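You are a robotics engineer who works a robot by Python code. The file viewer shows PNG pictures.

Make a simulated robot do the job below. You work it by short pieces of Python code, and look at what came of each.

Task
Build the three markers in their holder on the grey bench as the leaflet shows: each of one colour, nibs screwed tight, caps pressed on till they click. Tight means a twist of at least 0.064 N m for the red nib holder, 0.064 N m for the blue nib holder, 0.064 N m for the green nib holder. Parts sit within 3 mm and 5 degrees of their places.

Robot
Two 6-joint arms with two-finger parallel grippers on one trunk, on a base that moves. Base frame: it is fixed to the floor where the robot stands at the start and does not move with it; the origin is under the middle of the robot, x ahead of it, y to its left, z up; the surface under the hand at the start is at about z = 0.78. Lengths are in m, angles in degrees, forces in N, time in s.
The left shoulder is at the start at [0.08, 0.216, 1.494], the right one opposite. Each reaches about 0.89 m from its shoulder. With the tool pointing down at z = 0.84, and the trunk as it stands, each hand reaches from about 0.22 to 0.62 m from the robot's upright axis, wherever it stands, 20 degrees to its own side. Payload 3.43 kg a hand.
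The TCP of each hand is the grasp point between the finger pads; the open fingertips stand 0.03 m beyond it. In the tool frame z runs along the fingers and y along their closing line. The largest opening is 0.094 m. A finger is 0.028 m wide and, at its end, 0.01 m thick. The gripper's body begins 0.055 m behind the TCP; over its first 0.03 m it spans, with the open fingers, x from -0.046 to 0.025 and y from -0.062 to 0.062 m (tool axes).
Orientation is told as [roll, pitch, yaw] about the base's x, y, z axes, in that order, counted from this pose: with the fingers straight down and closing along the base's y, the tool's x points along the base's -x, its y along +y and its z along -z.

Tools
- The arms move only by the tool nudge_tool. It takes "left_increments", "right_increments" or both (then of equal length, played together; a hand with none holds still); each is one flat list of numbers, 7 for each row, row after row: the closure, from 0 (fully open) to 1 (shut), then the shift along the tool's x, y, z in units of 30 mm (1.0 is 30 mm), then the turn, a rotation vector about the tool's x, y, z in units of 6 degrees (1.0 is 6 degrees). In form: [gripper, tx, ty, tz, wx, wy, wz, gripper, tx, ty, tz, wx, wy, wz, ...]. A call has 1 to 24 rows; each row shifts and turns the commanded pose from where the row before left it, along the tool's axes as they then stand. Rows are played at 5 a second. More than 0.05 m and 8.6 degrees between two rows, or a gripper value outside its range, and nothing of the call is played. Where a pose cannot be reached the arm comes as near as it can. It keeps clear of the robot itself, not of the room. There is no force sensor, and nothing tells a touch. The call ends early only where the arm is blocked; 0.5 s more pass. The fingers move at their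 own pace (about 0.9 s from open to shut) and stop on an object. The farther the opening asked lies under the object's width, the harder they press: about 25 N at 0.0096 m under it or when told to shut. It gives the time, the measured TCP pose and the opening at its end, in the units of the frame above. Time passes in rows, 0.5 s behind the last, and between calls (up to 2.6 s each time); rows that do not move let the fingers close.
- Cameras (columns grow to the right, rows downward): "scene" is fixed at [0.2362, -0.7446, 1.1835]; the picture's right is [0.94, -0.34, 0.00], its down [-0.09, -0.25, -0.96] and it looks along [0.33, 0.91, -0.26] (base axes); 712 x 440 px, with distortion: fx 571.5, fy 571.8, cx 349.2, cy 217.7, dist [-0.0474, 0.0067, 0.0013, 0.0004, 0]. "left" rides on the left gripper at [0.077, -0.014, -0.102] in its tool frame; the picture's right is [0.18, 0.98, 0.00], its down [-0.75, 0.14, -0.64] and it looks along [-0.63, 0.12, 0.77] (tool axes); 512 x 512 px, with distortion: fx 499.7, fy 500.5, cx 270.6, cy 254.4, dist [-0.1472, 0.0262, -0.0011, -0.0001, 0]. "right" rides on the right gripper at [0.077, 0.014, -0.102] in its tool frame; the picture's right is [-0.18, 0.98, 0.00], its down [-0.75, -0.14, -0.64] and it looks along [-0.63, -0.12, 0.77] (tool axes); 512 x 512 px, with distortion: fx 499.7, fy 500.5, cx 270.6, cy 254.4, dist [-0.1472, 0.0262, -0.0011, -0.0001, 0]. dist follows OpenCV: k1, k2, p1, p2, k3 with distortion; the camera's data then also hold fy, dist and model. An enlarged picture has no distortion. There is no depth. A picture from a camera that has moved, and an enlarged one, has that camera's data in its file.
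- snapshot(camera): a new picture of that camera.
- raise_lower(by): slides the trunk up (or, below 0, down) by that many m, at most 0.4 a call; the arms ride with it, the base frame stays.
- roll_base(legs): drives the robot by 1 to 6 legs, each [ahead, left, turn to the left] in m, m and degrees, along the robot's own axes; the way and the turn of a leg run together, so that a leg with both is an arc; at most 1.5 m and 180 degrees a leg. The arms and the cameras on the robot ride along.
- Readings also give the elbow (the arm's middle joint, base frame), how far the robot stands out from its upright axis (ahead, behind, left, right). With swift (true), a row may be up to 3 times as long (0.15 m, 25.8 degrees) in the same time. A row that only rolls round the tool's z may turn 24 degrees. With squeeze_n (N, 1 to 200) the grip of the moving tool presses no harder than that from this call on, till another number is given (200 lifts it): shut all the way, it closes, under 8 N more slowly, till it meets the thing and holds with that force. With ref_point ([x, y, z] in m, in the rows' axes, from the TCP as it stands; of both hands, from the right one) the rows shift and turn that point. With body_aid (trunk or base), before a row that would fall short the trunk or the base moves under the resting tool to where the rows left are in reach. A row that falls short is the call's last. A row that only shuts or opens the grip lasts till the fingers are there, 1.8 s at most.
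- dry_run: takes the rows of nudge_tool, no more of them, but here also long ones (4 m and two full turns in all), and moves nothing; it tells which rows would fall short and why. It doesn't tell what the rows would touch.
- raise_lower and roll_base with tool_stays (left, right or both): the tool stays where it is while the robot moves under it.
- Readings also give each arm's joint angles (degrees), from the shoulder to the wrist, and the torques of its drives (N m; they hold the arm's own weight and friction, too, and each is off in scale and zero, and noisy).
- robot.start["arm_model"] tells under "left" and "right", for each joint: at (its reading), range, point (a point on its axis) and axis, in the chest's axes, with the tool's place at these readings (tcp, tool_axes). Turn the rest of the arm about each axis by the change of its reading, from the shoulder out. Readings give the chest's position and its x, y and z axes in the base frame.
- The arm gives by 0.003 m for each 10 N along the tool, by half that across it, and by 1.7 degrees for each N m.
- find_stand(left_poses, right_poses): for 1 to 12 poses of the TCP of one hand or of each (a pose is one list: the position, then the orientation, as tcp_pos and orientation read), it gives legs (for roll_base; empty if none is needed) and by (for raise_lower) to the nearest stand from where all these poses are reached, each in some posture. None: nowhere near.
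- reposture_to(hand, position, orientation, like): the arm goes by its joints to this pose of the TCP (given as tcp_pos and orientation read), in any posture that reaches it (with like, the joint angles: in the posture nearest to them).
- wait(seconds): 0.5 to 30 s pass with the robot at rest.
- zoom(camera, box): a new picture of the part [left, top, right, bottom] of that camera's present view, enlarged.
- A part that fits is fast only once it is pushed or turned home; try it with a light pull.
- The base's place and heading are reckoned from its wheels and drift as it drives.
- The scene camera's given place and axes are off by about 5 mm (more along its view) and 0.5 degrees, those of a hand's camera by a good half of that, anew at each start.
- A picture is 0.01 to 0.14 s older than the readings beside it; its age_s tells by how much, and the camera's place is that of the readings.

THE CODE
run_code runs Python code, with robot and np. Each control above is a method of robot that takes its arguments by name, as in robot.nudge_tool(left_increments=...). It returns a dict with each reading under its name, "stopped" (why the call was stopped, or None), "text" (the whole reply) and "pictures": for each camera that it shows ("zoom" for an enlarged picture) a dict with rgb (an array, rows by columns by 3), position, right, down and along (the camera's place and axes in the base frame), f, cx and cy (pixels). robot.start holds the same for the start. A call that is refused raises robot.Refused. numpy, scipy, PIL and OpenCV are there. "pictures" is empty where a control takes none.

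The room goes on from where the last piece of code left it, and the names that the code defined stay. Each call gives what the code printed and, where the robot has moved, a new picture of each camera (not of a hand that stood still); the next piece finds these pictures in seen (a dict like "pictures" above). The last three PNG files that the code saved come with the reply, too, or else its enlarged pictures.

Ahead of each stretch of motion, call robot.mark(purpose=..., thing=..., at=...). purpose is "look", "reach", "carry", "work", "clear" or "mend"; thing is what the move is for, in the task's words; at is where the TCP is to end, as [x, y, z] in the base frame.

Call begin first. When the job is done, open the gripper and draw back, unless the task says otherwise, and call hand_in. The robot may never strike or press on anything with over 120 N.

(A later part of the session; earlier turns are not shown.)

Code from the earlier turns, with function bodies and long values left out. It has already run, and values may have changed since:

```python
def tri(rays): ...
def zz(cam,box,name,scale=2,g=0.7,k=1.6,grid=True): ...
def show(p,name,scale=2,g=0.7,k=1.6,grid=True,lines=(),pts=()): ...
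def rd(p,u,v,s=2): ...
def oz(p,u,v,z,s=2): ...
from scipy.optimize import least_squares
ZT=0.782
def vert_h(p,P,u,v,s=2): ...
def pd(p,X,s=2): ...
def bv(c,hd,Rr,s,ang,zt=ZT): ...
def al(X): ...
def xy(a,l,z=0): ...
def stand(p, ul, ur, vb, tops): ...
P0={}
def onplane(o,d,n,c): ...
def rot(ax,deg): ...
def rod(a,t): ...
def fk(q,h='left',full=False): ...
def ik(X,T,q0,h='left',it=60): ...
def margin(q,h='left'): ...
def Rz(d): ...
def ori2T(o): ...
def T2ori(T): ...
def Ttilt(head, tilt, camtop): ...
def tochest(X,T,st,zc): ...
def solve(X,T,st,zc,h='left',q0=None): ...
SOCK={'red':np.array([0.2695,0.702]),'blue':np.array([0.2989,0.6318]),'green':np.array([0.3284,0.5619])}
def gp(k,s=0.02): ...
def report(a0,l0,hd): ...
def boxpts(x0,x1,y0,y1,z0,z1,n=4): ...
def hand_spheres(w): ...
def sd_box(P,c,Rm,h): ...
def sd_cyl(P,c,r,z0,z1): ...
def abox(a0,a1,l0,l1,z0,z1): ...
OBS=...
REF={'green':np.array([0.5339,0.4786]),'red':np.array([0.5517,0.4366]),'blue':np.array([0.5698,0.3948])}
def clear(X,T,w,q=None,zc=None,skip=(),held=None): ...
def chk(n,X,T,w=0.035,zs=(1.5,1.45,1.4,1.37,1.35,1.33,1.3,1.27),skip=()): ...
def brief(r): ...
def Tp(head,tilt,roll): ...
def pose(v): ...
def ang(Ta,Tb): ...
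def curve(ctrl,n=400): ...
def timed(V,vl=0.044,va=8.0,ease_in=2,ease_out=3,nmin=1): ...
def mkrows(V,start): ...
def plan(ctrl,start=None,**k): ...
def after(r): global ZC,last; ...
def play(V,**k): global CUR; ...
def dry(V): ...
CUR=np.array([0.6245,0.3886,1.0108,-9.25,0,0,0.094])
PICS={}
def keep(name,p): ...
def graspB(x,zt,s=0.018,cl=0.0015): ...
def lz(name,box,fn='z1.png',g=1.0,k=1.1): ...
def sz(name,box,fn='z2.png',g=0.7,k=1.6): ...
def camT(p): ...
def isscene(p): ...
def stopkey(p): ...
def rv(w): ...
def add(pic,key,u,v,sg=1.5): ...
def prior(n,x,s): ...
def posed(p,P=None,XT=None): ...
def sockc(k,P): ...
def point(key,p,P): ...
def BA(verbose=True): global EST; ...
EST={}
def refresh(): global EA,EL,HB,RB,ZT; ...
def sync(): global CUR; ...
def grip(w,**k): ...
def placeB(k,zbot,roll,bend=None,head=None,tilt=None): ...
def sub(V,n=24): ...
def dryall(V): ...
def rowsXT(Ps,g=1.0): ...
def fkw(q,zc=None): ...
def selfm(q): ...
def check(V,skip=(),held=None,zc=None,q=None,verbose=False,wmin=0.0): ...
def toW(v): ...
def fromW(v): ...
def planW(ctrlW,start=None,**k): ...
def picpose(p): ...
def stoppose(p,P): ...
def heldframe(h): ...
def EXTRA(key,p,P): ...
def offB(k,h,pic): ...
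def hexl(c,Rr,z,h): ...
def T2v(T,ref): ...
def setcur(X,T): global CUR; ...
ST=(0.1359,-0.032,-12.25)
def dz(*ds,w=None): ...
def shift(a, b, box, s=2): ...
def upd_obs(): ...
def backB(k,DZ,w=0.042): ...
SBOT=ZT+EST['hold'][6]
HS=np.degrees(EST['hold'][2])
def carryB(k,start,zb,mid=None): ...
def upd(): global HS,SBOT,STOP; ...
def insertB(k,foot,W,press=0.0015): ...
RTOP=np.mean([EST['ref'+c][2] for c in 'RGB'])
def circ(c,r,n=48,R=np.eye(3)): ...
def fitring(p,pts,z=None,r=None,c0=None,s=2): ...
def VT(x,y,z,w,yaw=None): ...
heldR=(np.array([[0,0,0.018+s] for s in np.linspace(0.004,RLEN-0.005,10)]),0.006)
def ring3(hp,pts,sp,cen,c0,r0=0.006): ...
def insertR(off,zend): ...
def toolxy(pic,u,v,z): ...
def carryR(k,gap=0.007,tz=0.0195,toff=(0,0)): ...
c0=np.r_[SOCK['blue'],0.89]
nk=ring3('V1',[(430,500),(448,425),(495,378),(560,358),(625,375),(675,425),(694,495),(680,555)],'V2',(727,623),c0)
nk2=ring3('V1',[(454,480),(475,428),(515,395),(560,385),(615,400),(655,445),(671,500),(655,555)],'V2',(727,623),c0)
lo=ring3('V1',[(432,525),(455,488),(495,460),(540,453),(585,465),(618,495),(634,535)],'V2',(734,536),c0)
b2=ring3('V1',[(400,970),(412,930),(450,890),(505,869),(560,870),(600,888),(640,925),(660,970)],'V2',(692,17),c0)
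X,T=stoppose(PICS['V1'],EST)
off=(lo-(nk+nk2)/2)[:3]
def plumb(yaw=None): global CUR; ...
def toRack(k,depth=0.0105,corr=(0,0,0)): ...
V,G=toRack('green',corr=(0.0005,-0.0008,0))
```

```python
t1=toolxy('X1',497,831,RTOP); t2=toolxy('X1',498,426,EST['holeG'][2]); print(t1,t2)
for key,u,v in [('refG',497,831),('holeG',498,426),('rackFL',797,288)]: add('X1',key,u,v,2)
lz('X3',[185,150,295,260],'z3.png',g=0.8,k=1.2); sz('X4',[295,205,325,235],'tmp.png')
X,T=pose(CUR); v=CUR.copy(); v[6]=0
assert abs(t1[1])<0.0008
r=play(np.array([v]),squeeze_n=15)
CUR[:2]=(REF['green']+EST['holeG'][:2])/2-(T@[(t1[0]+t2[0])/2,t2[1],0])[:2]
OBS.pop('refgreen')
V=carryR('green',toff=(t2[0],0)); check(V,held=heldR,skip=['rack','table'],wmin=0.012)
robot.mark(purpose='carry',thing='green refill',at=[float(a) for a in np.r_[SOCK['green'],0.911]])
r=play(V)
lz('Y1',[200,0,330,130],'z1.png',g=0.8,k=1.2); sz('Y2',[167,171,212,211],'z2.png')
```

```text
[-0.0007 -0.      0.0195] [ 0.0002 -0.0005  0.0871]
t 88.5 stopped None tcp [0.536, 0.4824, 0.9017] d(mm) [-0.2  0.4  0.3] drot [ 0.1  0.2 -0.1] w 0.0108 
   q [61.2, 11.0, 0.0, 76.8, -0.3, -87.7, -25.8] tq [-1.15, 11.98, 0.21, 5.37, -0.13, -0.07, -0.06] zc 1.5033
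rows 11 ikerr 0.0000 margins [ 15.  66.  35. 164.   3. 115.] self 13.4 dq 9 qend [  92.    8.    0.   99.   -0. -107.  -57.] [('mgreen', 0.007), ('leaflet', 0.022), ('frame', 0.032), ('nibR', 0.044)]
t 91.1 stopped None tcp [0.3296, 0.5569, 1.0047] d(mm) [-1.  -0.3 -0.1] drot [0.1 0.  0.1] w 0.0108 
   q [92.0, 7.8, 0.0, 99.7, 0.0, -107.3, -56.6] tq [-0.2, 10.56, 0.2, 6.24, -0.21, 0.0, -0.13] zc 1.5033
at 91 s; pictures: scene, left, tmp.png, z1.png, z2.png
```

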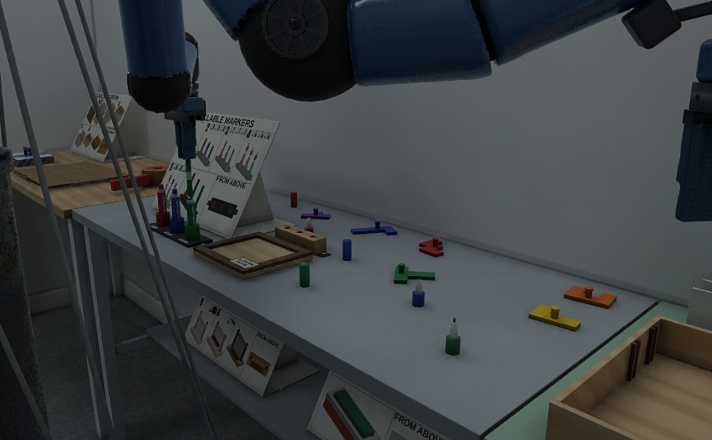

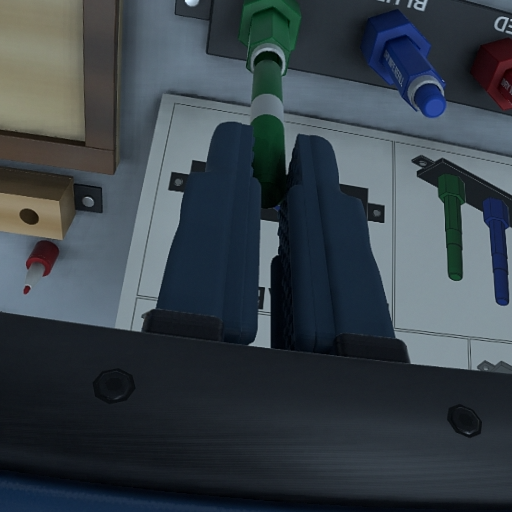

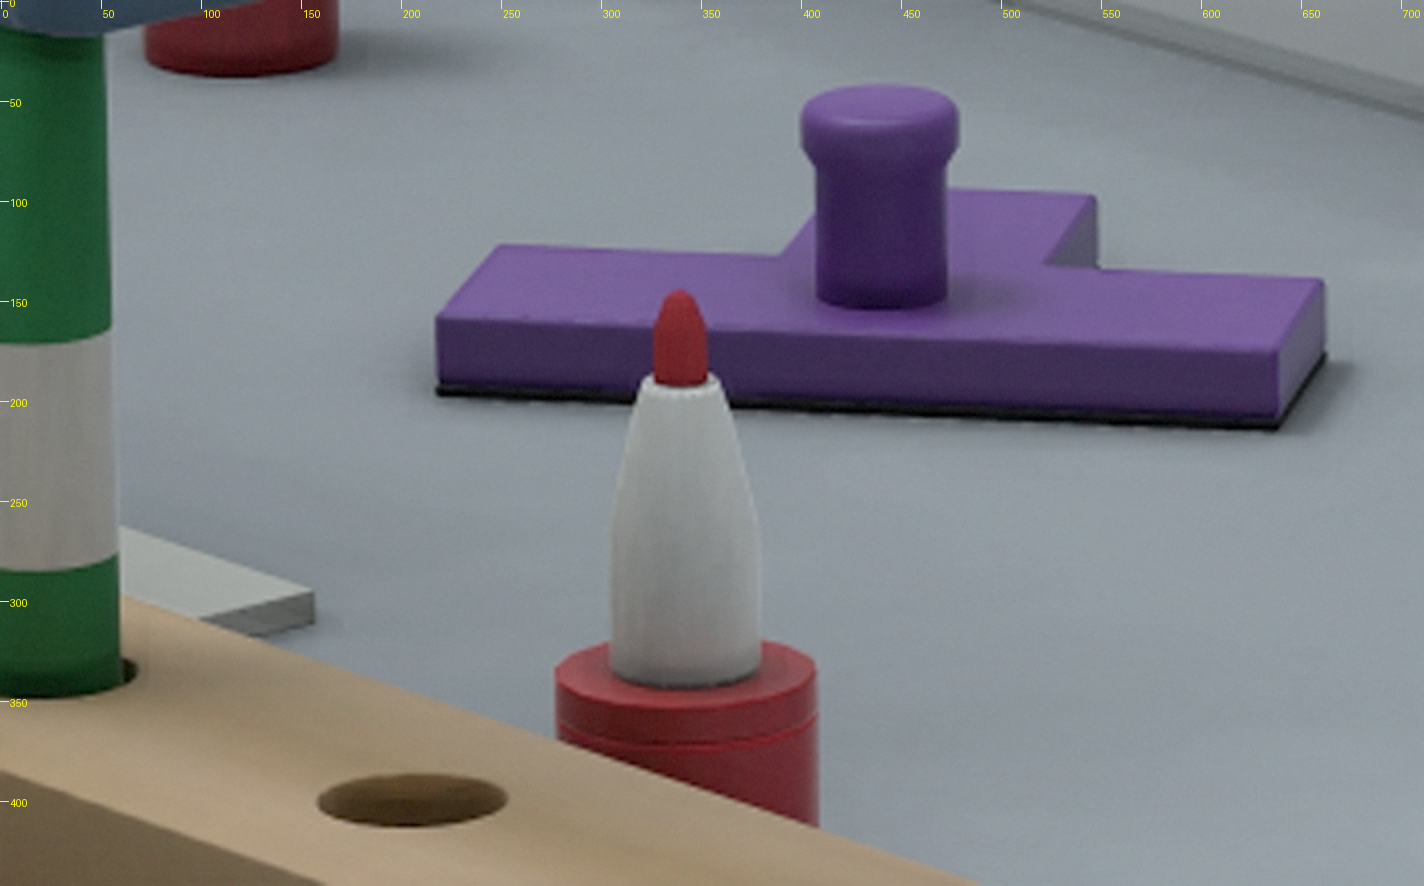

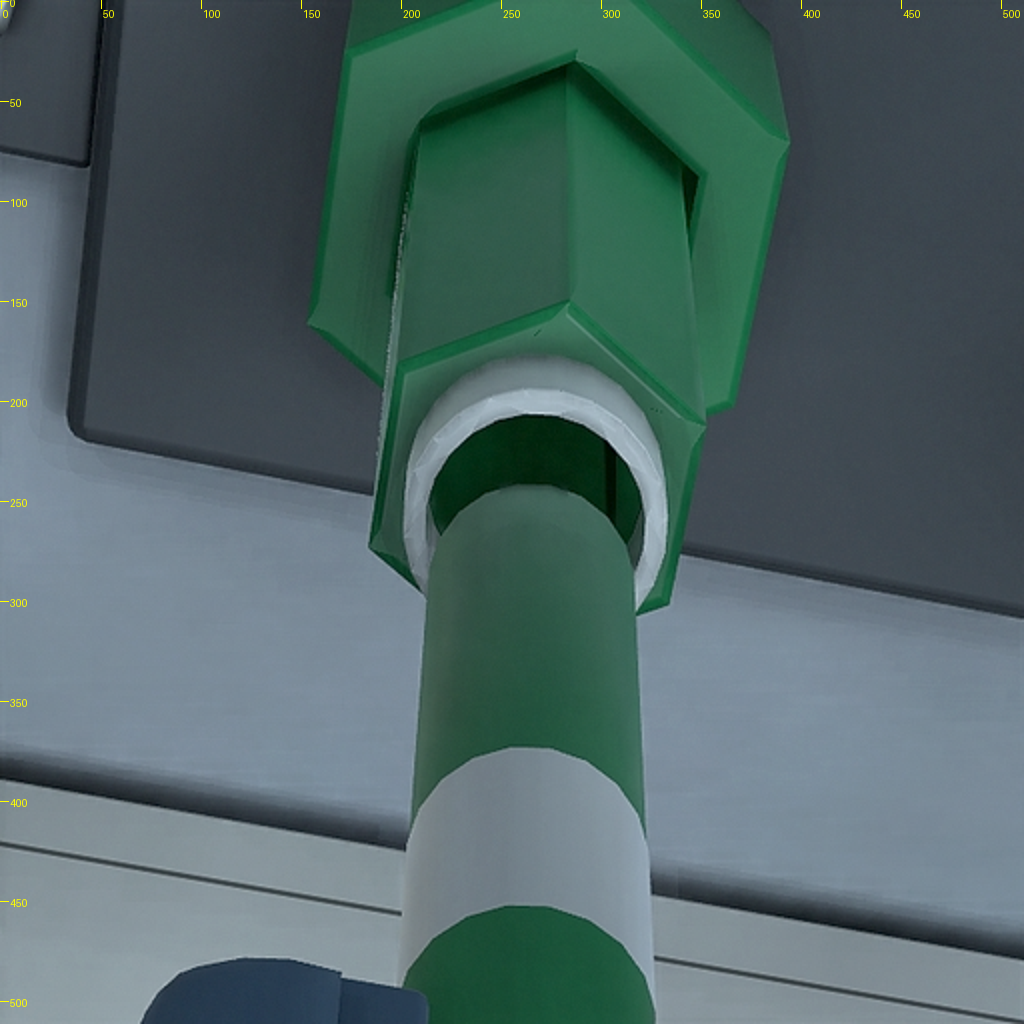

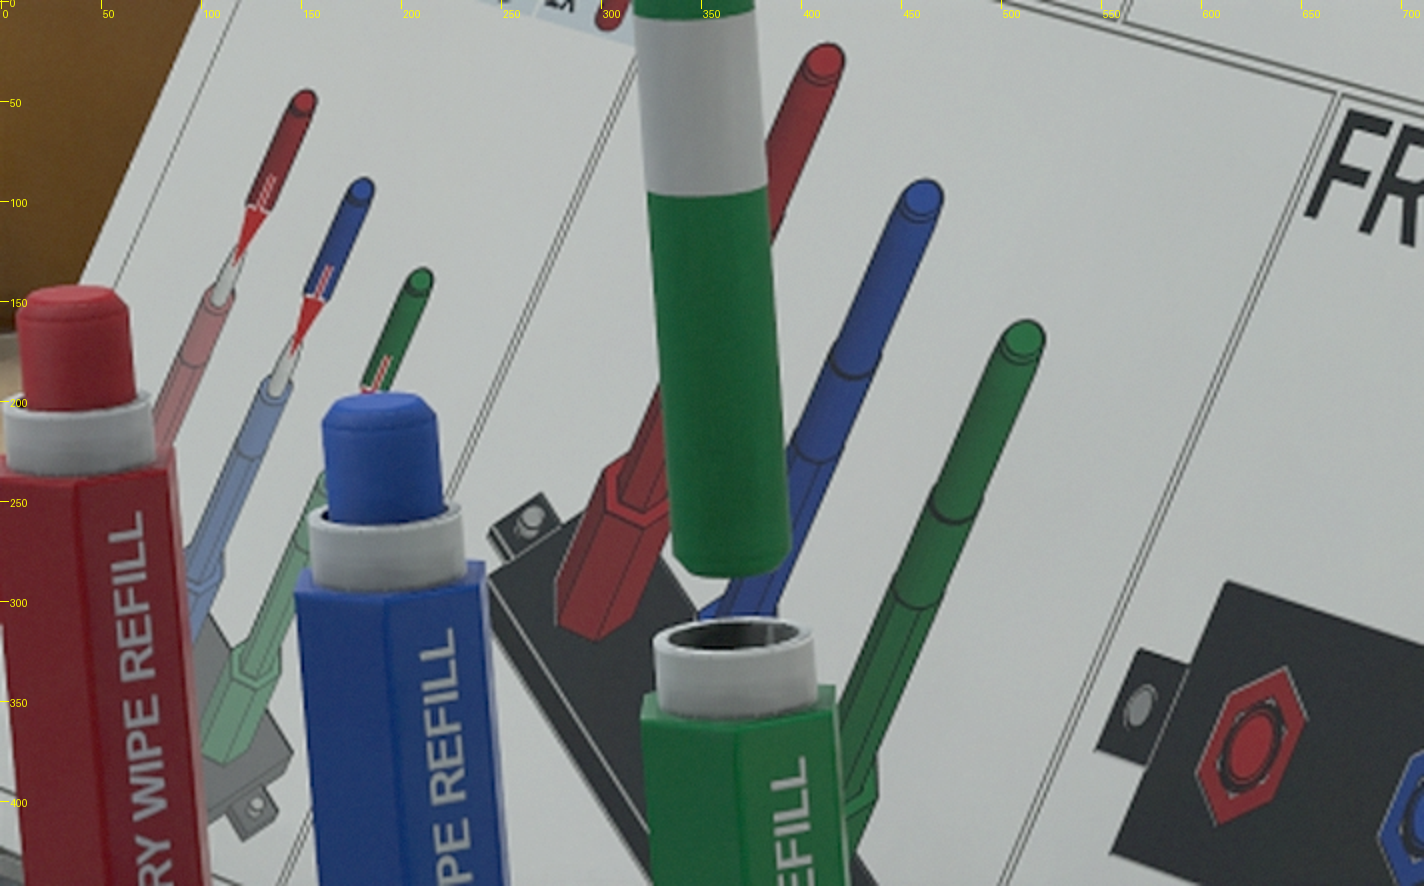

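```python
for t,i,u,v in [('o',1,346,50),('o',2,307,323),('o',5,790,142),('o',4,734,407)]: add('Y1',('sock','green',t,i),u,v,3)
add('U2','nibRtip',606,882,3); add('X4','nibRtip',680,292,3)
sd=BA(verbose=False); upd(); NECK=SBOT+0.0917; print('nib tip',EST['nibRtip'],P0['nibR'])
c0=np.r_[SOCK['green'],0.89]
nk=ring3('Y1',[(403,530),(420,458),(465,408),(530,388),(595,402),(645,452),(667,525),(655,585)],'Y2',(734,635),c0)
nk2=ring3('Y1',[(427,510),(445,462),(485,427),(535,414),(585,427),(625,470),(643,525),(636,570)],'Y2',(734,635),c0)
lo=ring3('Y1',[(430,560),(452,518),(492,490),(535,484),(580,494),(615,525),(634,570)],'Y2',(732,550),c0)
b2=ring3('Y1',[(404,985),(440,935),(490,910),(545,906),(590,920),(635,965)],'Y2',(695.5,12),c0)
X,T=stoppose(PICS['Y1'],EST); off=(lo-(nk+nk2)/2)[:3]
print('off',(off*1e3).round(2),'lean',np.degrees((b2-lo)[:2]/(b2-lo)[2]).round(2),'in tool',T.T@(lo[:3]-X)); setcur(X,T)
V=insertR(off,0.9112); check(V,wmin=0.012)
assert np.linalg.norm(off[:2])<0.002
robot.mark(purpose='carry',thing='green refill',at=[float(a) for a in V[-1][:3]])
r=play(V)
lz('Z1',[200,80,330,230],'z1.png',g=0.8,k=1.2)
```

```text
nib tip [0.5927 0.5019 0.8349] [0.5929 0.5028 0.7811]
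  ring [0.331  0.557  0.8799 0.0079] res 1.2 [-0.2  0.1]
  ring [0.3311 0.557  0.8799 0.0065] res 1.7 [ 0.4 -0.2]
  ring [0.3315 0.5571 0.8888 0.006 ] res 1.0 [ 0.6 -0.3]
  ring [0.3318 0.5571 0.9445 0.0059] res 0.6 [ 0. -0.]
off [0.48 0.1  8.89] lean [0.26 0.03] in tool [-0.0012 -0.      0.1156]
resync [-0.1 -0.8 -0.4] [61.54 -0.08 61.45]
rows 11 ikerr 0.0000 margins [ 15.  73.  48. 164.   8. 115.] self 20.5 dq 3 qend [ 92.   7.   0.  84.  -0. -91. -57.] [('mgreen', 0.001), ('mblue', 0.044), ('sockgreen', 0.061), ('sockblue', 0.074)]
t 93.5 stopped None tcp [0.3301, 0.5562, 0.9119] d(mm) [ 0.1 -0.2  0.7] drot [ 0.  0. -0.] w 0.0108 
   q [92.1, 7.1, 0.0, 83.7, 0.0, -90.7, -56.7] tq [-0.87, 10.25, 0.25, 6.33, -0.17, -0.17, -0.07] zc 1.5033
at 94 s; pictures: scene, left, z1.png
```

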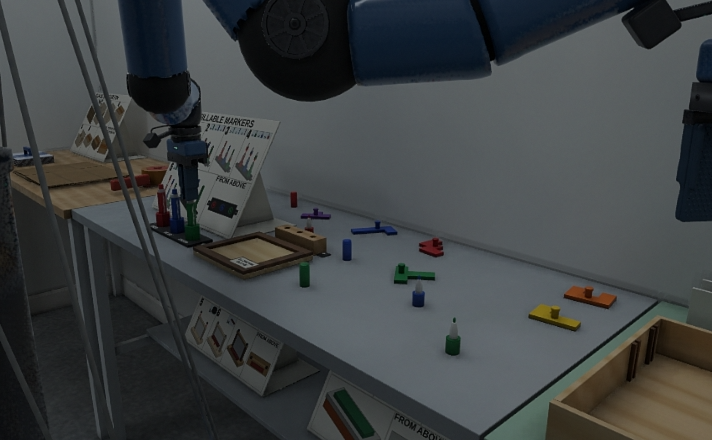

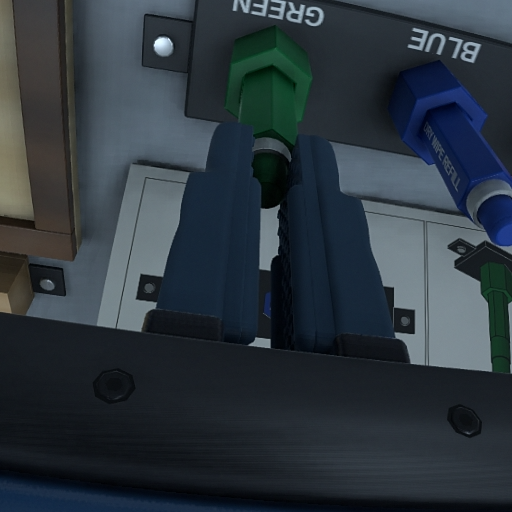

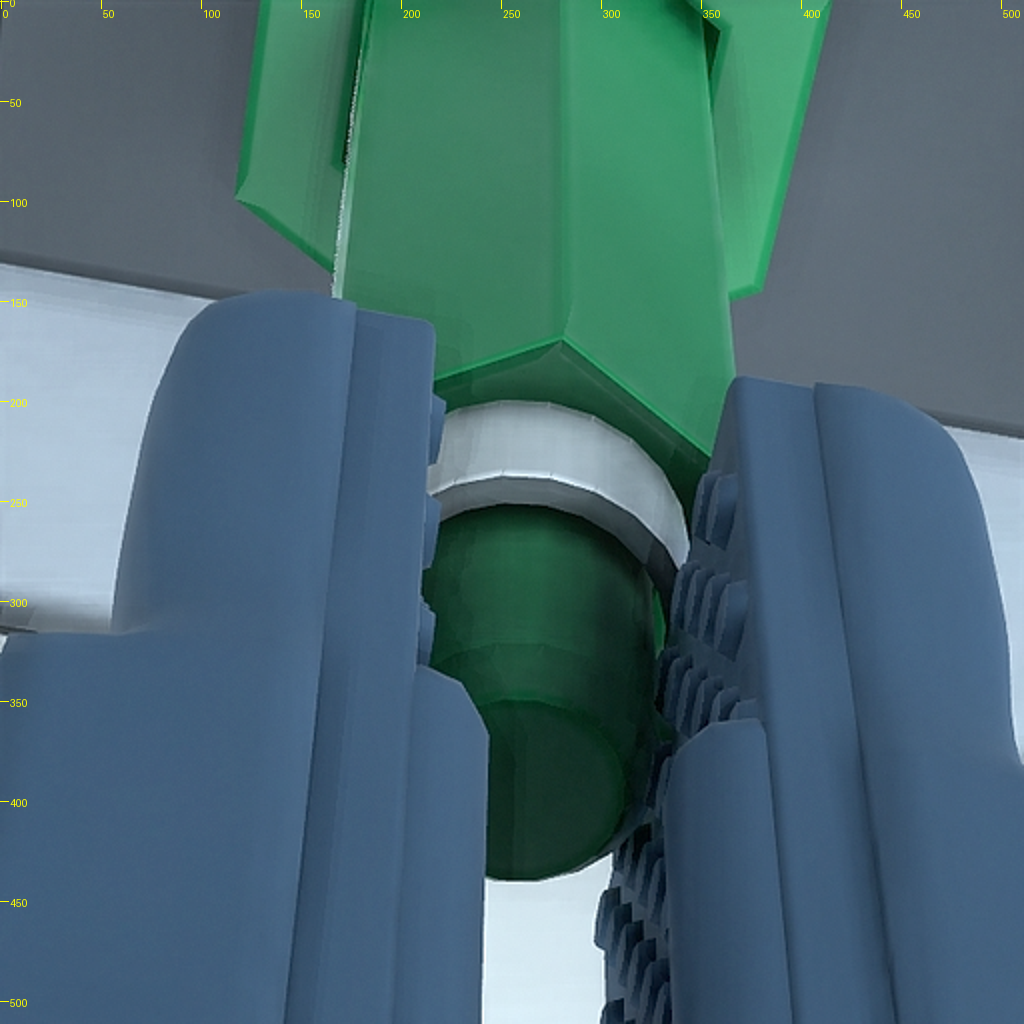

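```python
robot.mark(purpose='clear',thing='green refill',at=[float(a) for a in CUR[:3]])
r=grip(0.036)
OBS['mgreen']=('c',SOCK['green'],0.011,0.77,0.893)
# from here on the tool is plumb and 'head' is its yaw
def flat():
    global CUR
    T=pose(CUR)[1]; yaw=plumb(); print('tilt left',ang(T,Tp(yaw,0,0)).round(3)); CUR=np.r_[CUR[:3],yaw,0,0,CUR[6]]
flat()
def Y(X,yaw,w): return [X[0],X[1],X[2],yaw,0,0,w]
P0['nibR']=np.r_[EST['nibRtip'][:2],ZT]; OBS['nibR']=('c',P0['nibR'],0.0105,0.77,ZT+0.024)
OBS['rack']=abox(0.662,0.70,0.12,0.265,0.77,0.815)
w=0.036; G=P0['nibR']+[0,0,0.034]; H=G+[0,0,0.03]; YP=HS+180
c=[Y(CUR[:3]+[0,0,0.012],CUR[3],w),Y(CUR[:3]+[0,0,0.045],CUR[3]+10,w),Y(xy(0.55,0.22,0.945),90,w),Y(xy(0.69,0.17,0.92),170,w),Y(H+[0,0,0.04],YP,w),Y(H,YP,w)]
V=plan(c,vl=0.04,va=20,ease_in=2,ease_out=4); check(V,verbose=True); dryall(V)
```

```text
t 94.3 stopped None tcp [0.3303, 0.5562, 0.9116] d(mm) [ 0.3 -0.2  0.4] drot [ 0.  0. -0.] w 0.0358 
   q [92.1, 7.1, 0.0, 83.7, 0.0, -90.7, -56.6] tq [-0.21, 11.07, 0.04, 5.96, -0.06, -0.13, -0.12] zc 1.5033
tilt left 0.076
[ 0.33   0.556  0.924 24.493  0.     0.     0.036] [ 92.   7.   0.  86.  -0. -93. -55.] mgreen 0.006
[ 0.333  0.552  0.947 32.509  0.     0.     0.036] [ 92.   6.   0.  91.  -0. -97. -47.] mgreen 0.024
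[ 0.354  0.52   0.952 47.454  0.     0.     0.036] [ 88.   2.   0.  97.  -0. -99. -28.] mgreen 0.029
[ 0.375  0.488  0.951 60.661  0.     0.     0.036] [ 83.  -2.   0. 101.  -0. -99. -10.] mgreen 0.048
[ 0.398  0.458  0.948 74.706  0.     0.     0.036] [ 77.  -5.   0. 104.  -0. -99.  10.] mgreen 0.083
[ 0.428  0.435  0.944 91.858  0.     0.     0.036] [ 71.  -6.   0. 104.  -0. -98.  33.] leaflet 0.087
[  0.462   0.422   0.938 110.897   0.      0.      0.036] [ 64.  -4.   0. 102.  -0. -97.  59.] leaflet 0.08
[  0.497   0.419   0.933 129.976   0.      0.      0.036] [ 60.  -1.   0.  97.  -0. -96.  83.] leaflet 0.071
[  0.531   0.424   0.926 149.055   0.      0.      0.036] [ 56.   3.   0.  91.  -0. -94. 105.] leaflet 0.066
[  0.561   0.435   0.917 168.134   0.      0.      0.036] [ 54.   8.   0.  83.  -0. -92. 126.] leaflet 0.062
[  0.582   0.462   0.903 186.224   0.      0.      0.036] [ 55.  14.   0.  73.  -0. -87. 143.] leaflet 0.05
[  0.588   0.486   0.887 196.609   0.      0.      0.036] [ 57.  19.   0.  63.  -0. -82. 152.] leaflet 0.036
[  0.592   0.498   0.868 201.647   0.      0.      0.036] [ 58.  22.   0.  54.  -0. -76. 156.] leaflet 0.03
[  0.593   0.502   0.853 203.055   0.      0.      0.036] [ 58.  25.   0.  48.  -0. -72. 157.] nibR 0.019
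[  0.593   0.502   0.845 203.214   0.      0.      0.036] [ 58.  26.   0.  45.  -0. -70. 158.] nibR 0.012
rows 15 ikerr 0.0000 margins [ 15.  60.  43. 164.  16.  14.] self 7.8 dq 25 qend [ 58.  26.   0.  45.  -0. -70. 158.] [('mgreen', 0.006), ('nibR', 0.012), ('rack', 0.026), ('leaflet', 0.028)]
   DRY: every row is in reach
at 94 s; pictures: scene, left
```

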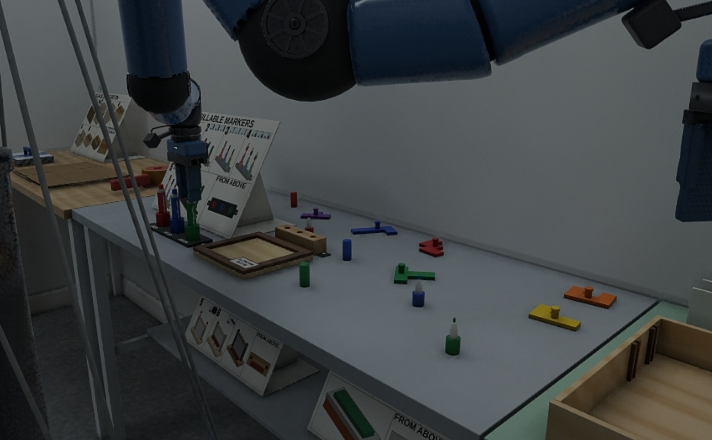

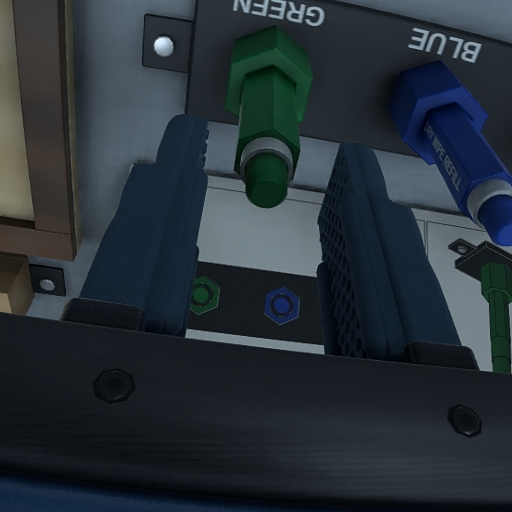

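```python
robot.mark(purpose='reach',thing='red nib holder',at=[float(a) for a in G])
try:
    r=play(V); FAST=True
except robot.Refused as e:
    print('refused',e); FAST=False
    V=plan(c,vl=0.04,va=8.5,ease_in=1,ease_out=2); check(V); r=play(V)
lz('a1',[190,30,350,190],'z1.png',g=0.8,k=1.2); sz('a2',[285,195,330,240],'z2.png')
```

```text
refused row 3 steps farther than a row can; nothing moved
rows 24 ikerr 0.0000 margins [ 15.  60.  43. 164.  16.  14.] self 7.8 dq 12 qend [ 58.  26.   0.  45.  -0. -70. 158.] [('mgreen', 0.01), ('nibR', 0.012), ('rack', 0.026), ('leaflet', 0.028)]
t 99.6 stopped None tcp [0.5941, 0.503, 0.8461] d(mm) [1.4 1.1 1. ] drot [ 0.1  0.1 -0.2] w 0.0358 
   q [57.7, 25.5, 0.0, 44.7, -0.1, -70.3, 157.6] tq [-0.67, 14.86, -0.41, 5.41, -0.1, -0.15, -0.14] zc 1.5033
at 100 s; pictures: scene, left, z1.png, z2.png
```

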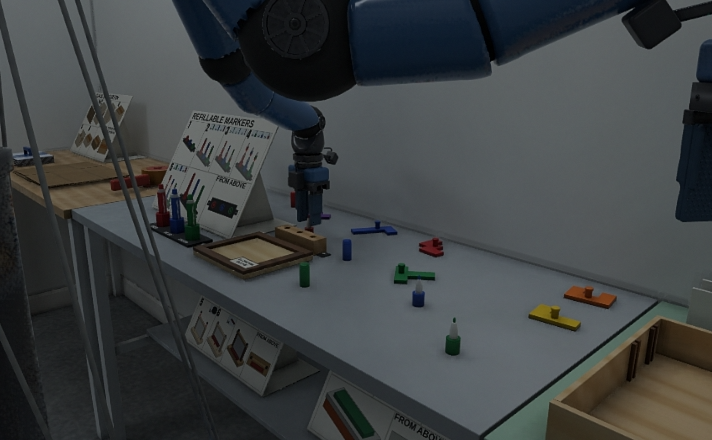

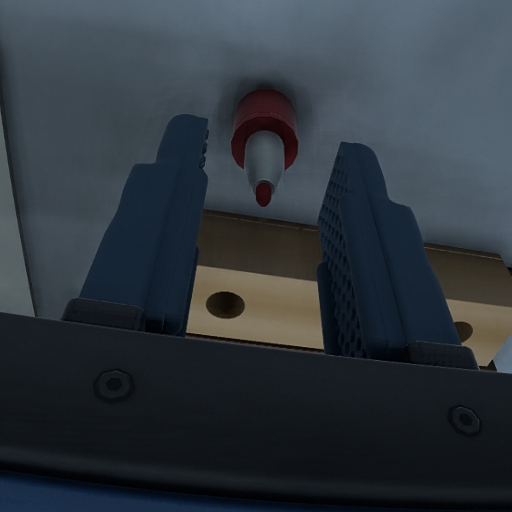

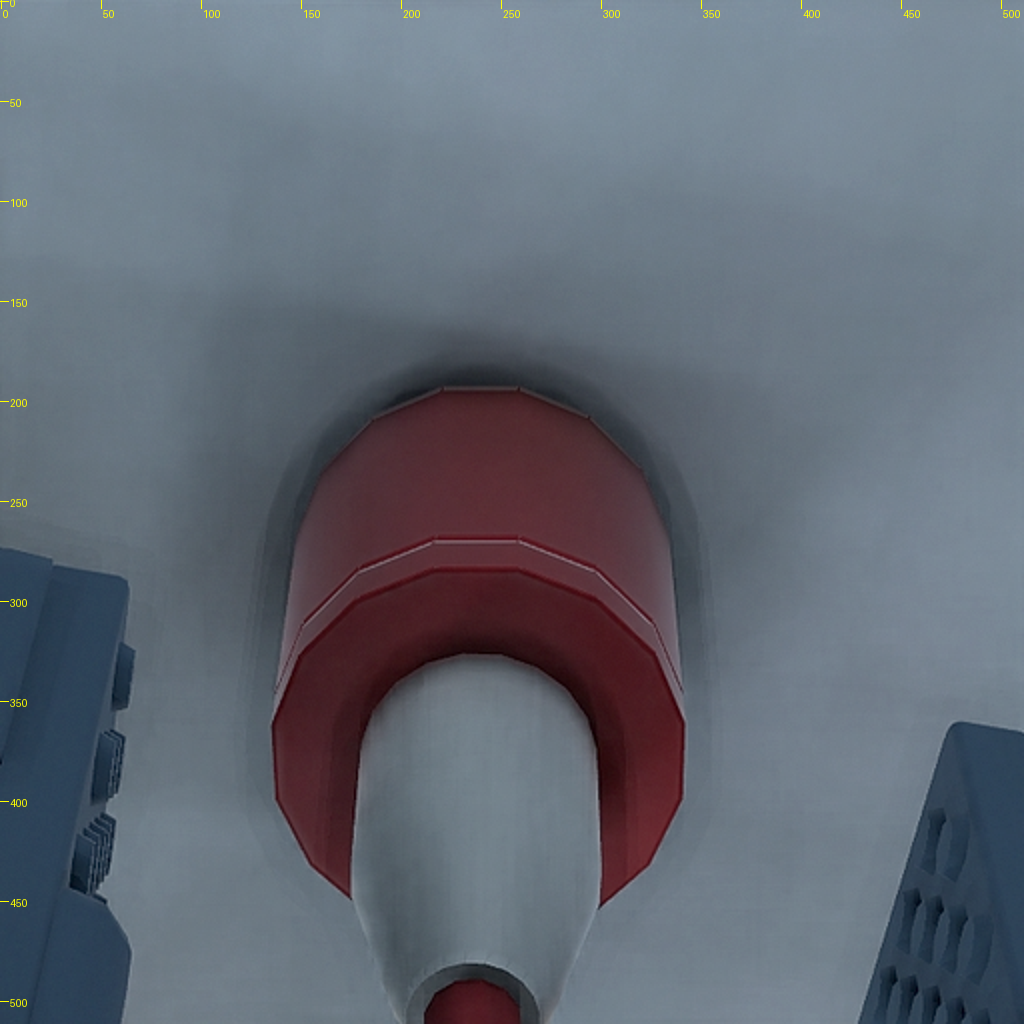

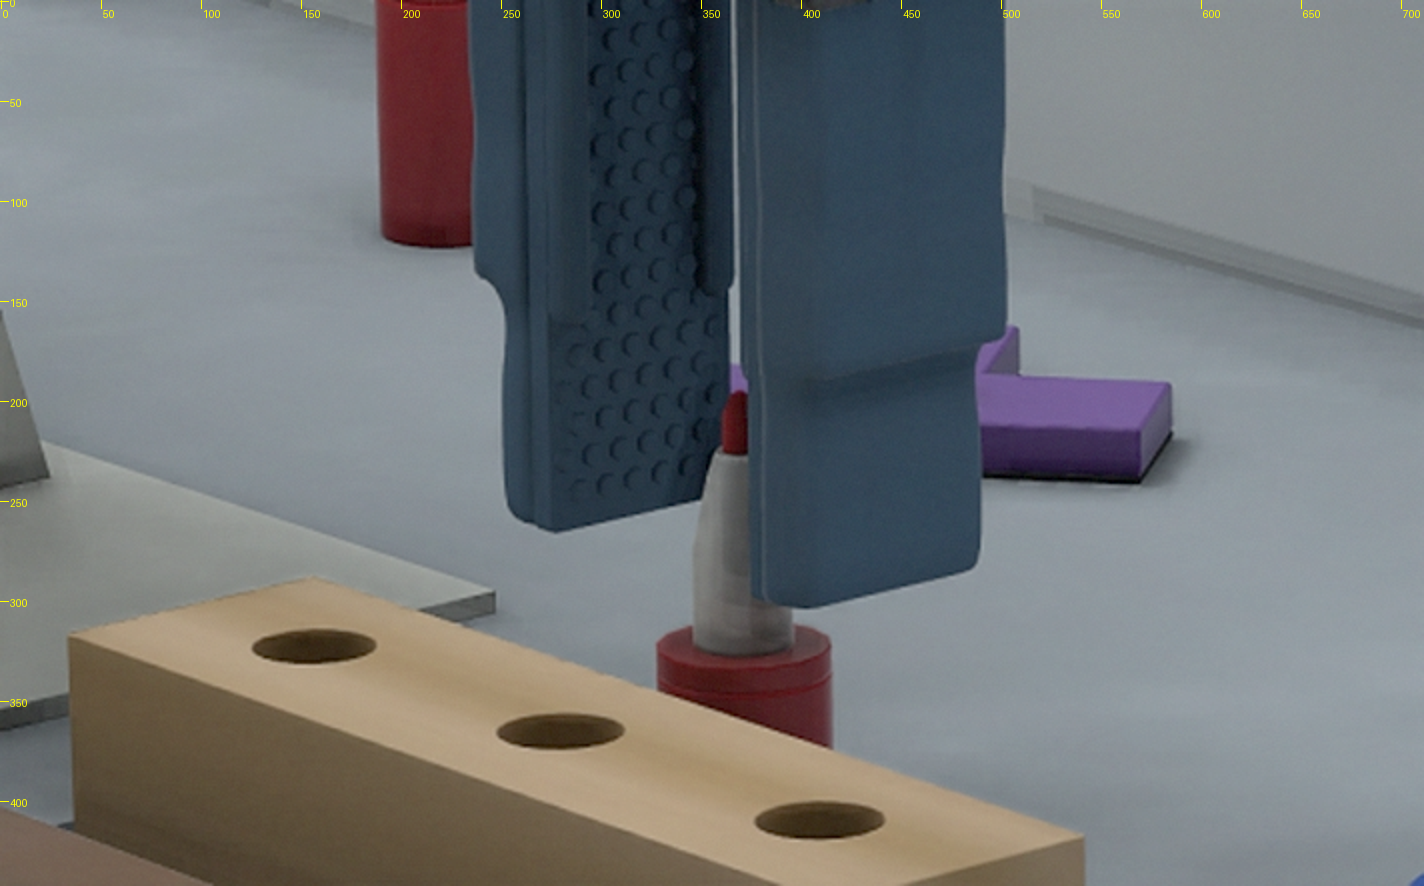

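```python
def cenpix(pic,pts,z,r=None):
    p=posed(PICS[pic]); Pp=np.array([oz(p,u,v,z)[:2] for u,v in pts])
    o=least_squares(lambda x:np.linalg.norm(Pp-x[:2],axis=1)-(x[2] if r is None else r),list(Pp.mean(0))+[0.01],x_scale=1e-3)
    print('  ',pic,o.x.round(5),'res %.2f mm'%(np.abs(o.fun).max()*1e3)); return pd(p,np.r_[o.x[:2],z])[0]
zt_=ZT+0.0235
add('a1','nibRtop',*cenpix('a1',[(435,568),(521,569),(600,599),(658,652),(686,722),(683,797),(649,865),(355,599),(299,654),(271,724),(276,798),(310,864)],zt_),2)
add('U2','nibRtop',*cenpix('U2',[(472,400),(546,401),(606,423),(644,461),(656,514),(640,568),(407,421),(352,463),(400,668)],zt_),3)
add('X4','nibRtop',686,668.5,3); add('a2','nibRtop',744,647.5,2)
cenpix('a1',[(441,387),(519,387),(591,416),(643,469),(371,419),(320,473)],ZT)
for key,u,v in [('holeG',313,646),('holeR',560,731),('holeB',820,820),('rackFL',68,634),('rackBR',1085,836)]: add('a2',key,u,v,2)
PICS['a2']['w']=0.0358; add('a2',('fin',-1,-1),556,533,3)
lz('a3',[170,150,350,330],'z1.png',g=0.7,k=1.4)
```

```text
a1 [0.5949 0.5045 0.0105] res 0.10 mm
   U2 [0.5924 0.5017 0.0104] res 0.11 mm
   a1 [0.5946 0.5043 0.0105] res 0.04 mm
at 100 s; pictures: z1.png
```

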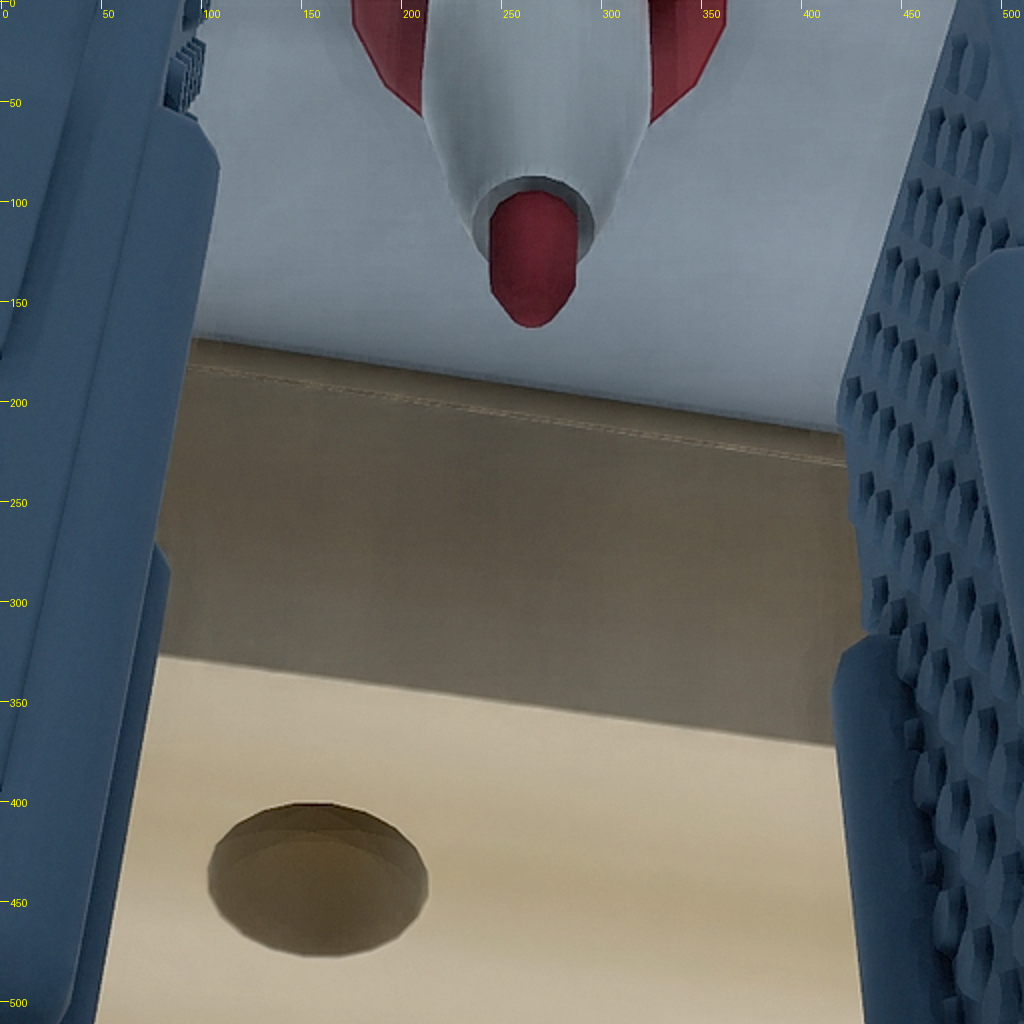

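```python
add('a3','holeG',318,880,2)
sd=BA(); upd()
X,T=stoppose(PICS['a1'],EST); print(X,EST['nibRtop'],'in tool',T.T@(EST['nibRtop']-X),EST['nibRtop'][2]-ZT, T2ori(T))
for k in EST:
    if k[0]=='st': print(np.array(k[1]),(EST[k][:3]*1e3).round(1),np.degrees(EST[k][3:]).round(2))
```

```text
res A1 rms 0.9 ('fin', -1, 1) [ 0.7 -2.7]
  res L3 rms 0.8 yAt [-0.3  2.1]
  res Zh rms 0.7 ('sock', 'red', 'b', 1) [2.2 0.5]
  res H1 rms 1.2 ('bar', 'blue', 0, 0) [ 1.2 -2.9]
sc [7.1 3.8 0.5] [-0.15 -0.11  0.23] sd [1.7 1.1 1.1] [0.04 0.04 0.07]
he [-3.5  1.4  4.7] [-0.07  0.1   0.12] sd [0.2 0.2 0.4] [0.06 0.07 0.05]
zt [0.7811] sd [0.0004]
bR [0.0109 0.0831] sd [0.     0.0002]
fin [0.0136 0.0007 0.0295] sd [0.0001 0.0001 0.0003]
hold [0.3009 0.626  0.405  0.0748 0.0184 0.0116 0.007  0.0388] sd [0.0003 0.0004 0.0013 0.0002 0.     0.0001 0.0002 0.0002]
[0.5928 0.5019 0.846 ] [0.5931 0.5031 0.8032] in tool [ 0.0008 -0.0009  0.0428] 0.0220768341621167 [  -0.0893   -0.1345 -157.0162]
[ 0.6751 -0.0896  0.8657] [-0.1  1.1  1.1] [-0.   -0.04 -0.04]
[ 0.676  -0.0878  0.9914] [ 0.1 -0.8  0.3] [ 0.04  0.01 -0.04]
[0.6245 0.3888 1.0115] [-0.  0.  0.] [0. 0. 0.]
[0.4149 0.4389 1.0108] [-0.7  0.   0.4] [-0.03  0.11  0.05]
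[ 0.6915 -0.0749  0.8147] [ 0.1 -0.2 -0.3] [0.   0.03 0.09]
[0.2787 0.6788 0.9146] [ 0.6  0.4 -1. ] [-0.02 -0.02 -0.08]
[0.2826 0.6738 0.8639] [-0.6 -1.1 -0.4] [-0.03  0.05  0.  ]
[0.7737 0.0441 0.9339] [ 0.7 -0.3 -0.4] [ 0.01 -0.04 -0.01]
[0.775  0.0448 0.8572] [-0.8 -0.7  0.7] [0.01 0.02 0.01]
[0.3114 0.6054 0.9045] [ 0.2  0.6 -0.2] [ 0.08 -0.01  0.01]
[0.3124 0.6024 0.8626] [-0.1  0.8 -0.1] [-0.03  0.02 -0.01]
[0.8518 0.175  0.8599] [ 0.4 -0.2  1.5] [-0.04 -0.06  0.03]
[0.3396 0.5354 0.9076] [-0.7  0.  -0.1] [0.06 0.03 0.01]
[0.3408 0.5344 0.8626] [0.1 0.1 0.2] [-0.03  0.07 -0.01]
[0.5531 0.4406 0.9316] [ 0.5 -1.   0. ] [-0.02 -0.08  0.01]
[0.2703 0.6929 1.0051] [ 0.7  0.1 -0.4] [-0.   -0.02  0.02]
[0.5724 0.3989 0.9014] [-0.   1.2 -0.1] [-0.02 -0.01  0.05]
[0.304  0.6251 1.0053] [-0.3  0.8 -0.4] [0.02 0.01 0.02]
[0.5362 0.4823 0.9011] [-0.4  0.9 -0.2] [ 0.05 -0.01  0.01]
[0.3296 0.5569 1.0047] [ 0.9 -0.5 -0.3] [-0.02 -0.03  0.01]
[0.5941 0.503  0.8461] [-1.3 -1.1 -0.1] [-0.02  0.03 -0.02]
at 100 s; pictures: none, as the robot has not moved
```

```python
def syncY(X,T):
    global CUR
    yaw=np.degrees(np.arctan2(-T[1,0],-T[0,0])); yaw+=360*round((CUR[3]-yaw)/360)
    print('resync',((X-CUR[:3])*1e3).round(1),round(yaw-CUR[3],2),'tilt',round(ang(T,Tp(yaw,0,0)),2)); CUR=np.r_[X,yaw,0,0,CUR[6]]
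syncY(X,T)
G=np.r_[EST['nibRtop'][:2],ZT+0.034]; yw=CUR[3]
V=np.array([Y(G+[0,0,0.017],yw,0.036),Y(G+[0,0,0.005],yw,0.036),Y(G,yw,0.036),Y(G,yw,0)])
robot.mark(purpose='reach',thing='red nib holder',at=[float(a) for a in G])
r=play(V,squeeze_n=12)
lz('b1',[190,90,350,250],'z1.png',g=0.8,k=1.2)
OBS.pop('nibR')
heldN=(np.array([[0,0,0.024],[0,0,0.015]]),0.0105)
RT=NECK+0.0117
def yawfor(k,j7): 
    d=SOCK[k]-(np.array(ST[:2])+(Rz(ST[2])@[0.0796,0.2156,0])[:2]); return j7+np.degrees(np.arctan2(d[1],d[0]))
def carryN(k,mid,j7=165):
    E=np.r_[SOCK[k],RT+0.005+0.034]; y1=yawfor(k,j7); y0=CUR[3]
    n=len(mid)
    c=[Y(CUR[:3]+[0,0,0.06],y0,0)]+[Y(m,y0+(y1-y0)*(i+1)/(n+1),0) for i,m in enumerate(mid)]+[Y(E+[0,0,0.022],y1,0),Y(E,y1,0)]
    return plan(c,vl=0.044,va=8.4,ease_in=2,ease_out=3)
V=carryN('red',[xy(0.70,0.18,0.92),xy(0.53,0.21,0.95),xy(0.51,0.42,0.96)]); check(V,held=heldN,skip=['table'],wmin=0.021,verbose=True); dryall(V)
```

```text
resync [0.1 0.  0.8] -0.23 tilt 0.16
t 102.5 stopped None tcp [0.5924, 0.5019, 0.8144] d(mm) [-0.7 -1.2 -0.7] drot [ 0.1  0.1 -0.1] w 0.0209 
   q [57.7, 32.3, 0.0, 26.2, -0.2, -58.5, 157.5] tq [-0.49, 15.54, 0.13, 4.66, -0.05, -0.16, -0.09] zc 1.5033
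[  0.593   0.503   0.829 203.078   0.      0.      0.   ] [ 58.  28.   0.  37.  -0. -65. 157.] rack 0.027
[  0.592   0.498   0.857 203.98    0.      0.      0.   ] [ 58.  23.   0.  50.  -0. -74. 159.] rack 0.026
[  0.586   0.477   0.892 208.003   0.      0.      0.   ] [ 56.  17.   0.  67.  -0. -84. 164.] rack 0.048
[  0.568   0.447   0.913 214.073   0.      0.      0.   ] [ 55.  10.   0.  80.  -0. -90. 171.] rack 0.064
[  0.532   0.429   0.926 218.568   0.      0.      0.   ] [ 57.   4.   0.  90.  -0. -94. 174.] leaflet 0.072
[  0.493   0.417   0.935 221.975   0.      0.      0.   ] [ 60.  -2.   0.  98.  -0. -97. 174.] leaflet 0.069
[  0.451   0.415   0.942 225.252   0.      0.      0.   ] [ 65.  -6.   0. 104.  -0. -98. 172.] leaflet 0.076
[  0.412   0.429   0.948 228.753   0.      0.      0.   ] [ 72.  -8.   0. 107.  -0. -99. 169.] leaflet 0.087
[  0.381   0.457   0.952 231.967   0.      0.      0.   ] [  80.   -6.    0.  106.   -0. -100.  164.] mgreen 0.083
[  0.358   0.492   0.955 234.71    0.      0.      0.   ] [  86.   -2.    0.  102.   -0. -100.  161.] mgreen 0.048
[  0.338   0.529   0.957 237.371   0.      0.      0.   ] [  90.    3.    0.   97.   -0. -100.  159.] mgreen 0.033
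[  0.32    0.567   0.958 240.35    0.      0.      0.   ] [ 94.   8.   0.  90.  -0. -99. 159.] mgreen 0.03
[  0.303   0.605   0.958 243.789   0.      0.      0.   ] [ 97.  14.   0.  82.  -0. -97. 159.] mblue 0.031
[  0.288   0.645   0.956 247.973   0.      0.      0.   ] [ 99.  21.   0.  72.  -0. -93. 161.] mblue 0.03
[  0.278   0.674   0.95  251.359   0.      0.      0.   ] [100.  27.   0.  63.  -0. -89. 163.] mred 0.025
[  0.273   0.691   0.94  253.324   0.      0.      0.   ] [101.  31.   0.  54.  -0. -85. 165.] mred 0.013
[  0.271   0.695   0.93  253.707   0.      0.      0.   ] [101.  32.   0.  50.  -0. -82. 165.] mred 0.003
rows 17 ikerr 0.0000 margins [  6.  58.  35. 164.  15.  -2.] self 5.8 dq 16 qend [101.  32.   0.  50.  -0. -82. 165.] [('mred', 0.003), ('rack', 0.026), ('leaflet', 0.029), ('leafback', 0.029)]
   DRY: left hand would fall short: row 5 (row 5: joint 6 at its end (1 is at the shoulder); short by 0.019 m and 2.0 degrees; another posture of the arm reaches the last pose; with body_aid the robot looks for a place from which the rows are in reach)
at 103 s; pictures: scene, left, z1.png
```

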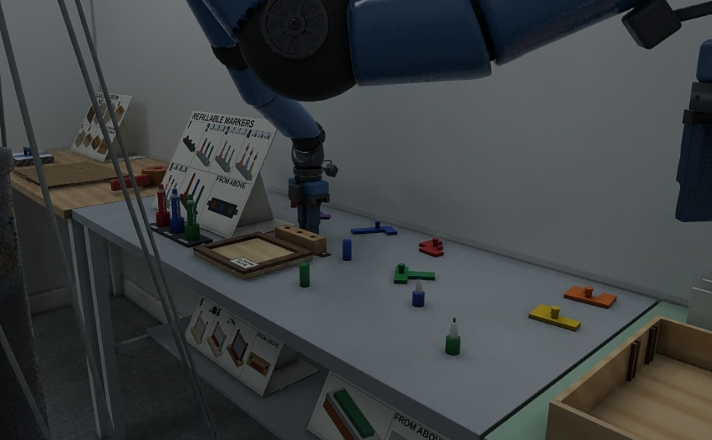

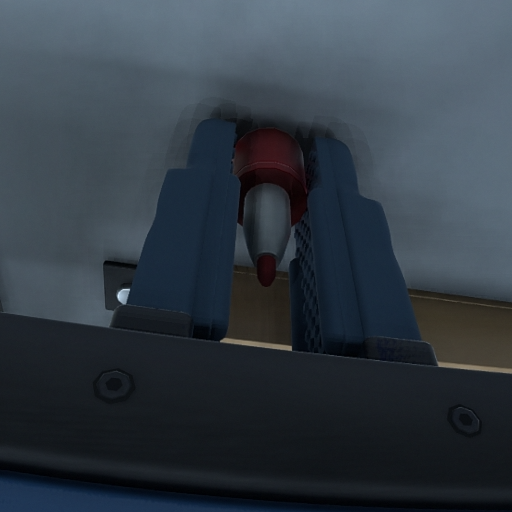

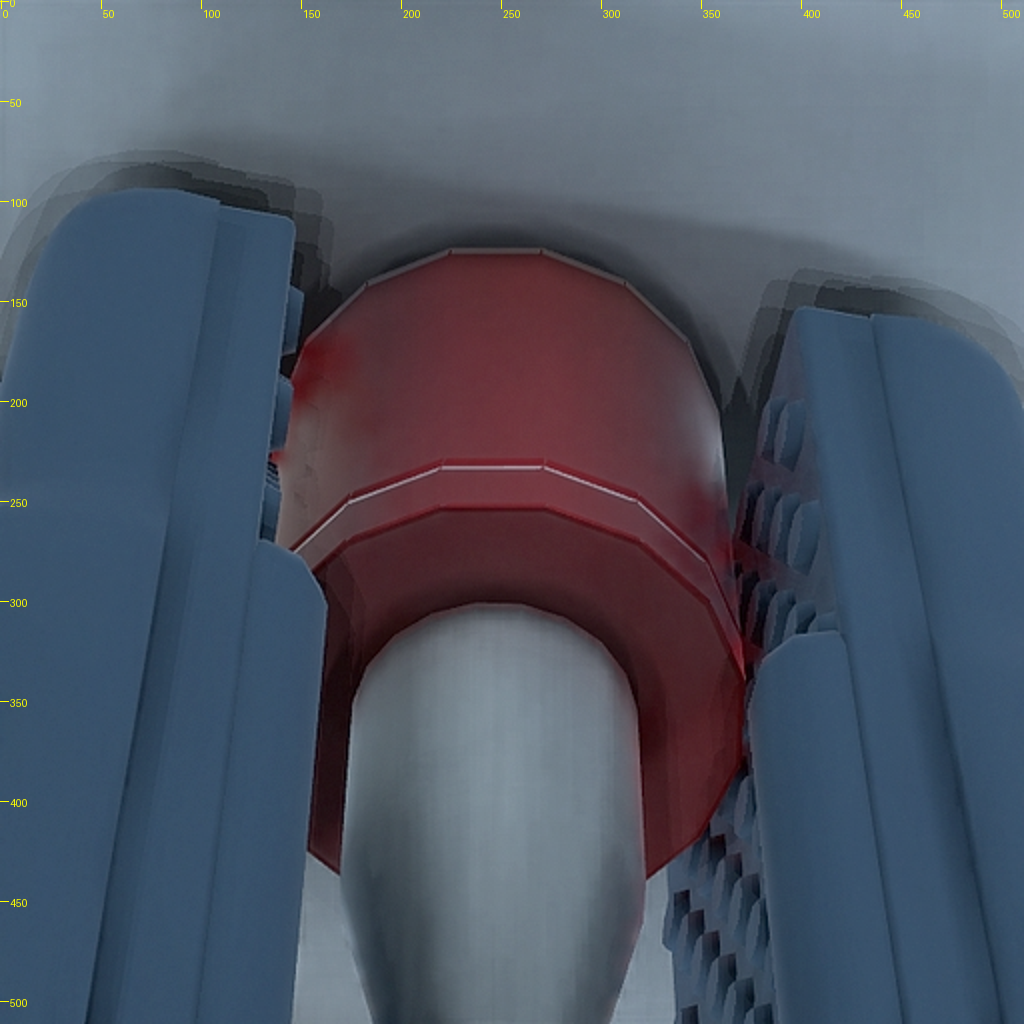

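```python
def shoulder(): return np.array(ST[:2])+(Rz(ST[2])@[0.0796,0.2156,0])[:2]
def bearing(X): d=np.array(X[:2])-shoulder(); return np.degrees(np.arctan2(d[1],d[0]))
def planJ(ctrl,**k):
    # control points [x,y,z,j7,w]; the yaw is the wrist angle plus the arm's bearing
    c=[list(CUR[:3])+[CUR[3]-bearing(CUR),CUR[6]]]+[list(a) for a in ctrl]
    C=curve(c); return timed(np.array([Y(a[:3],a[3]+bearing(a),a[4]) for a in C]),**k)
def J(X,j7,w): return list(X[:3])+[j7,w]
def carryN(k,mid,j7=165):
    E=np.r_[SOCK[k],RT+0.005+0.034]; j0=CUR[3]-bearing(CUR); n=len(mid)
    c=[J(CUR[:3]+[0,0,0.06],j0,0)]+[J(m,j0+(j7-j0)*(i+1)/(n+1),0) for i,m in enumerate(mid)]+[J(E+[0,0,0.022],j7,0),J(E,j7,0)]
    return planJ(c,vl=0.044,va=8.4,ease_in=2,ease_out=3)
V=carryN('red',[xy(0.70,0.18,0.92),xy(0.54,0.22,0.95),xy(0.51,0.42,0.96)]); check(V,held=heldN,skip=['table'],wmin=0.021)
t=robot.dry_run(left_increments=mkrows(sub(V),CUR))['text']; print(t); assert 'every row' in t
robot.mark(purpose='carry',thing='red nib holder',at=[float(a) for a in np.r_[SOCK['red'],NECK+0.034]])
r=play(V)
lz('c1',[190,50,350,210],'z1.png',g=0.8,k=1.2); sz('c2',[138,160,183,200],'z2.png')
```

```text
rows 17 ikerr 0.0000 margins [  6.  60.  34. 164.  15.   7.] self 7.5 dq 16 qend [101.  32.   0.  50.  -0. -82. 165.] [('mred', 0.003), ('rack', 0.027), ('leaflet', 0.029), ('leafback', 0.029)]
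every row is in reach
t 106.3 stopped None tcp [0.2682, 0.6939, 0.9303] d(mm) [-3.3 -0.9 -0.2] drot [0.  0.  0.1] w 0.0209 
   q [101.1, 31.5, 0.0, 50.8, 0.0, -82.3, 165.0] tq [-0.36, 17.32, -0.21, 6.21, -0.05, -0.05, 0.0] zc 1.5033
at 106 s; pictures: scene, left, z1.png, z2.png
```

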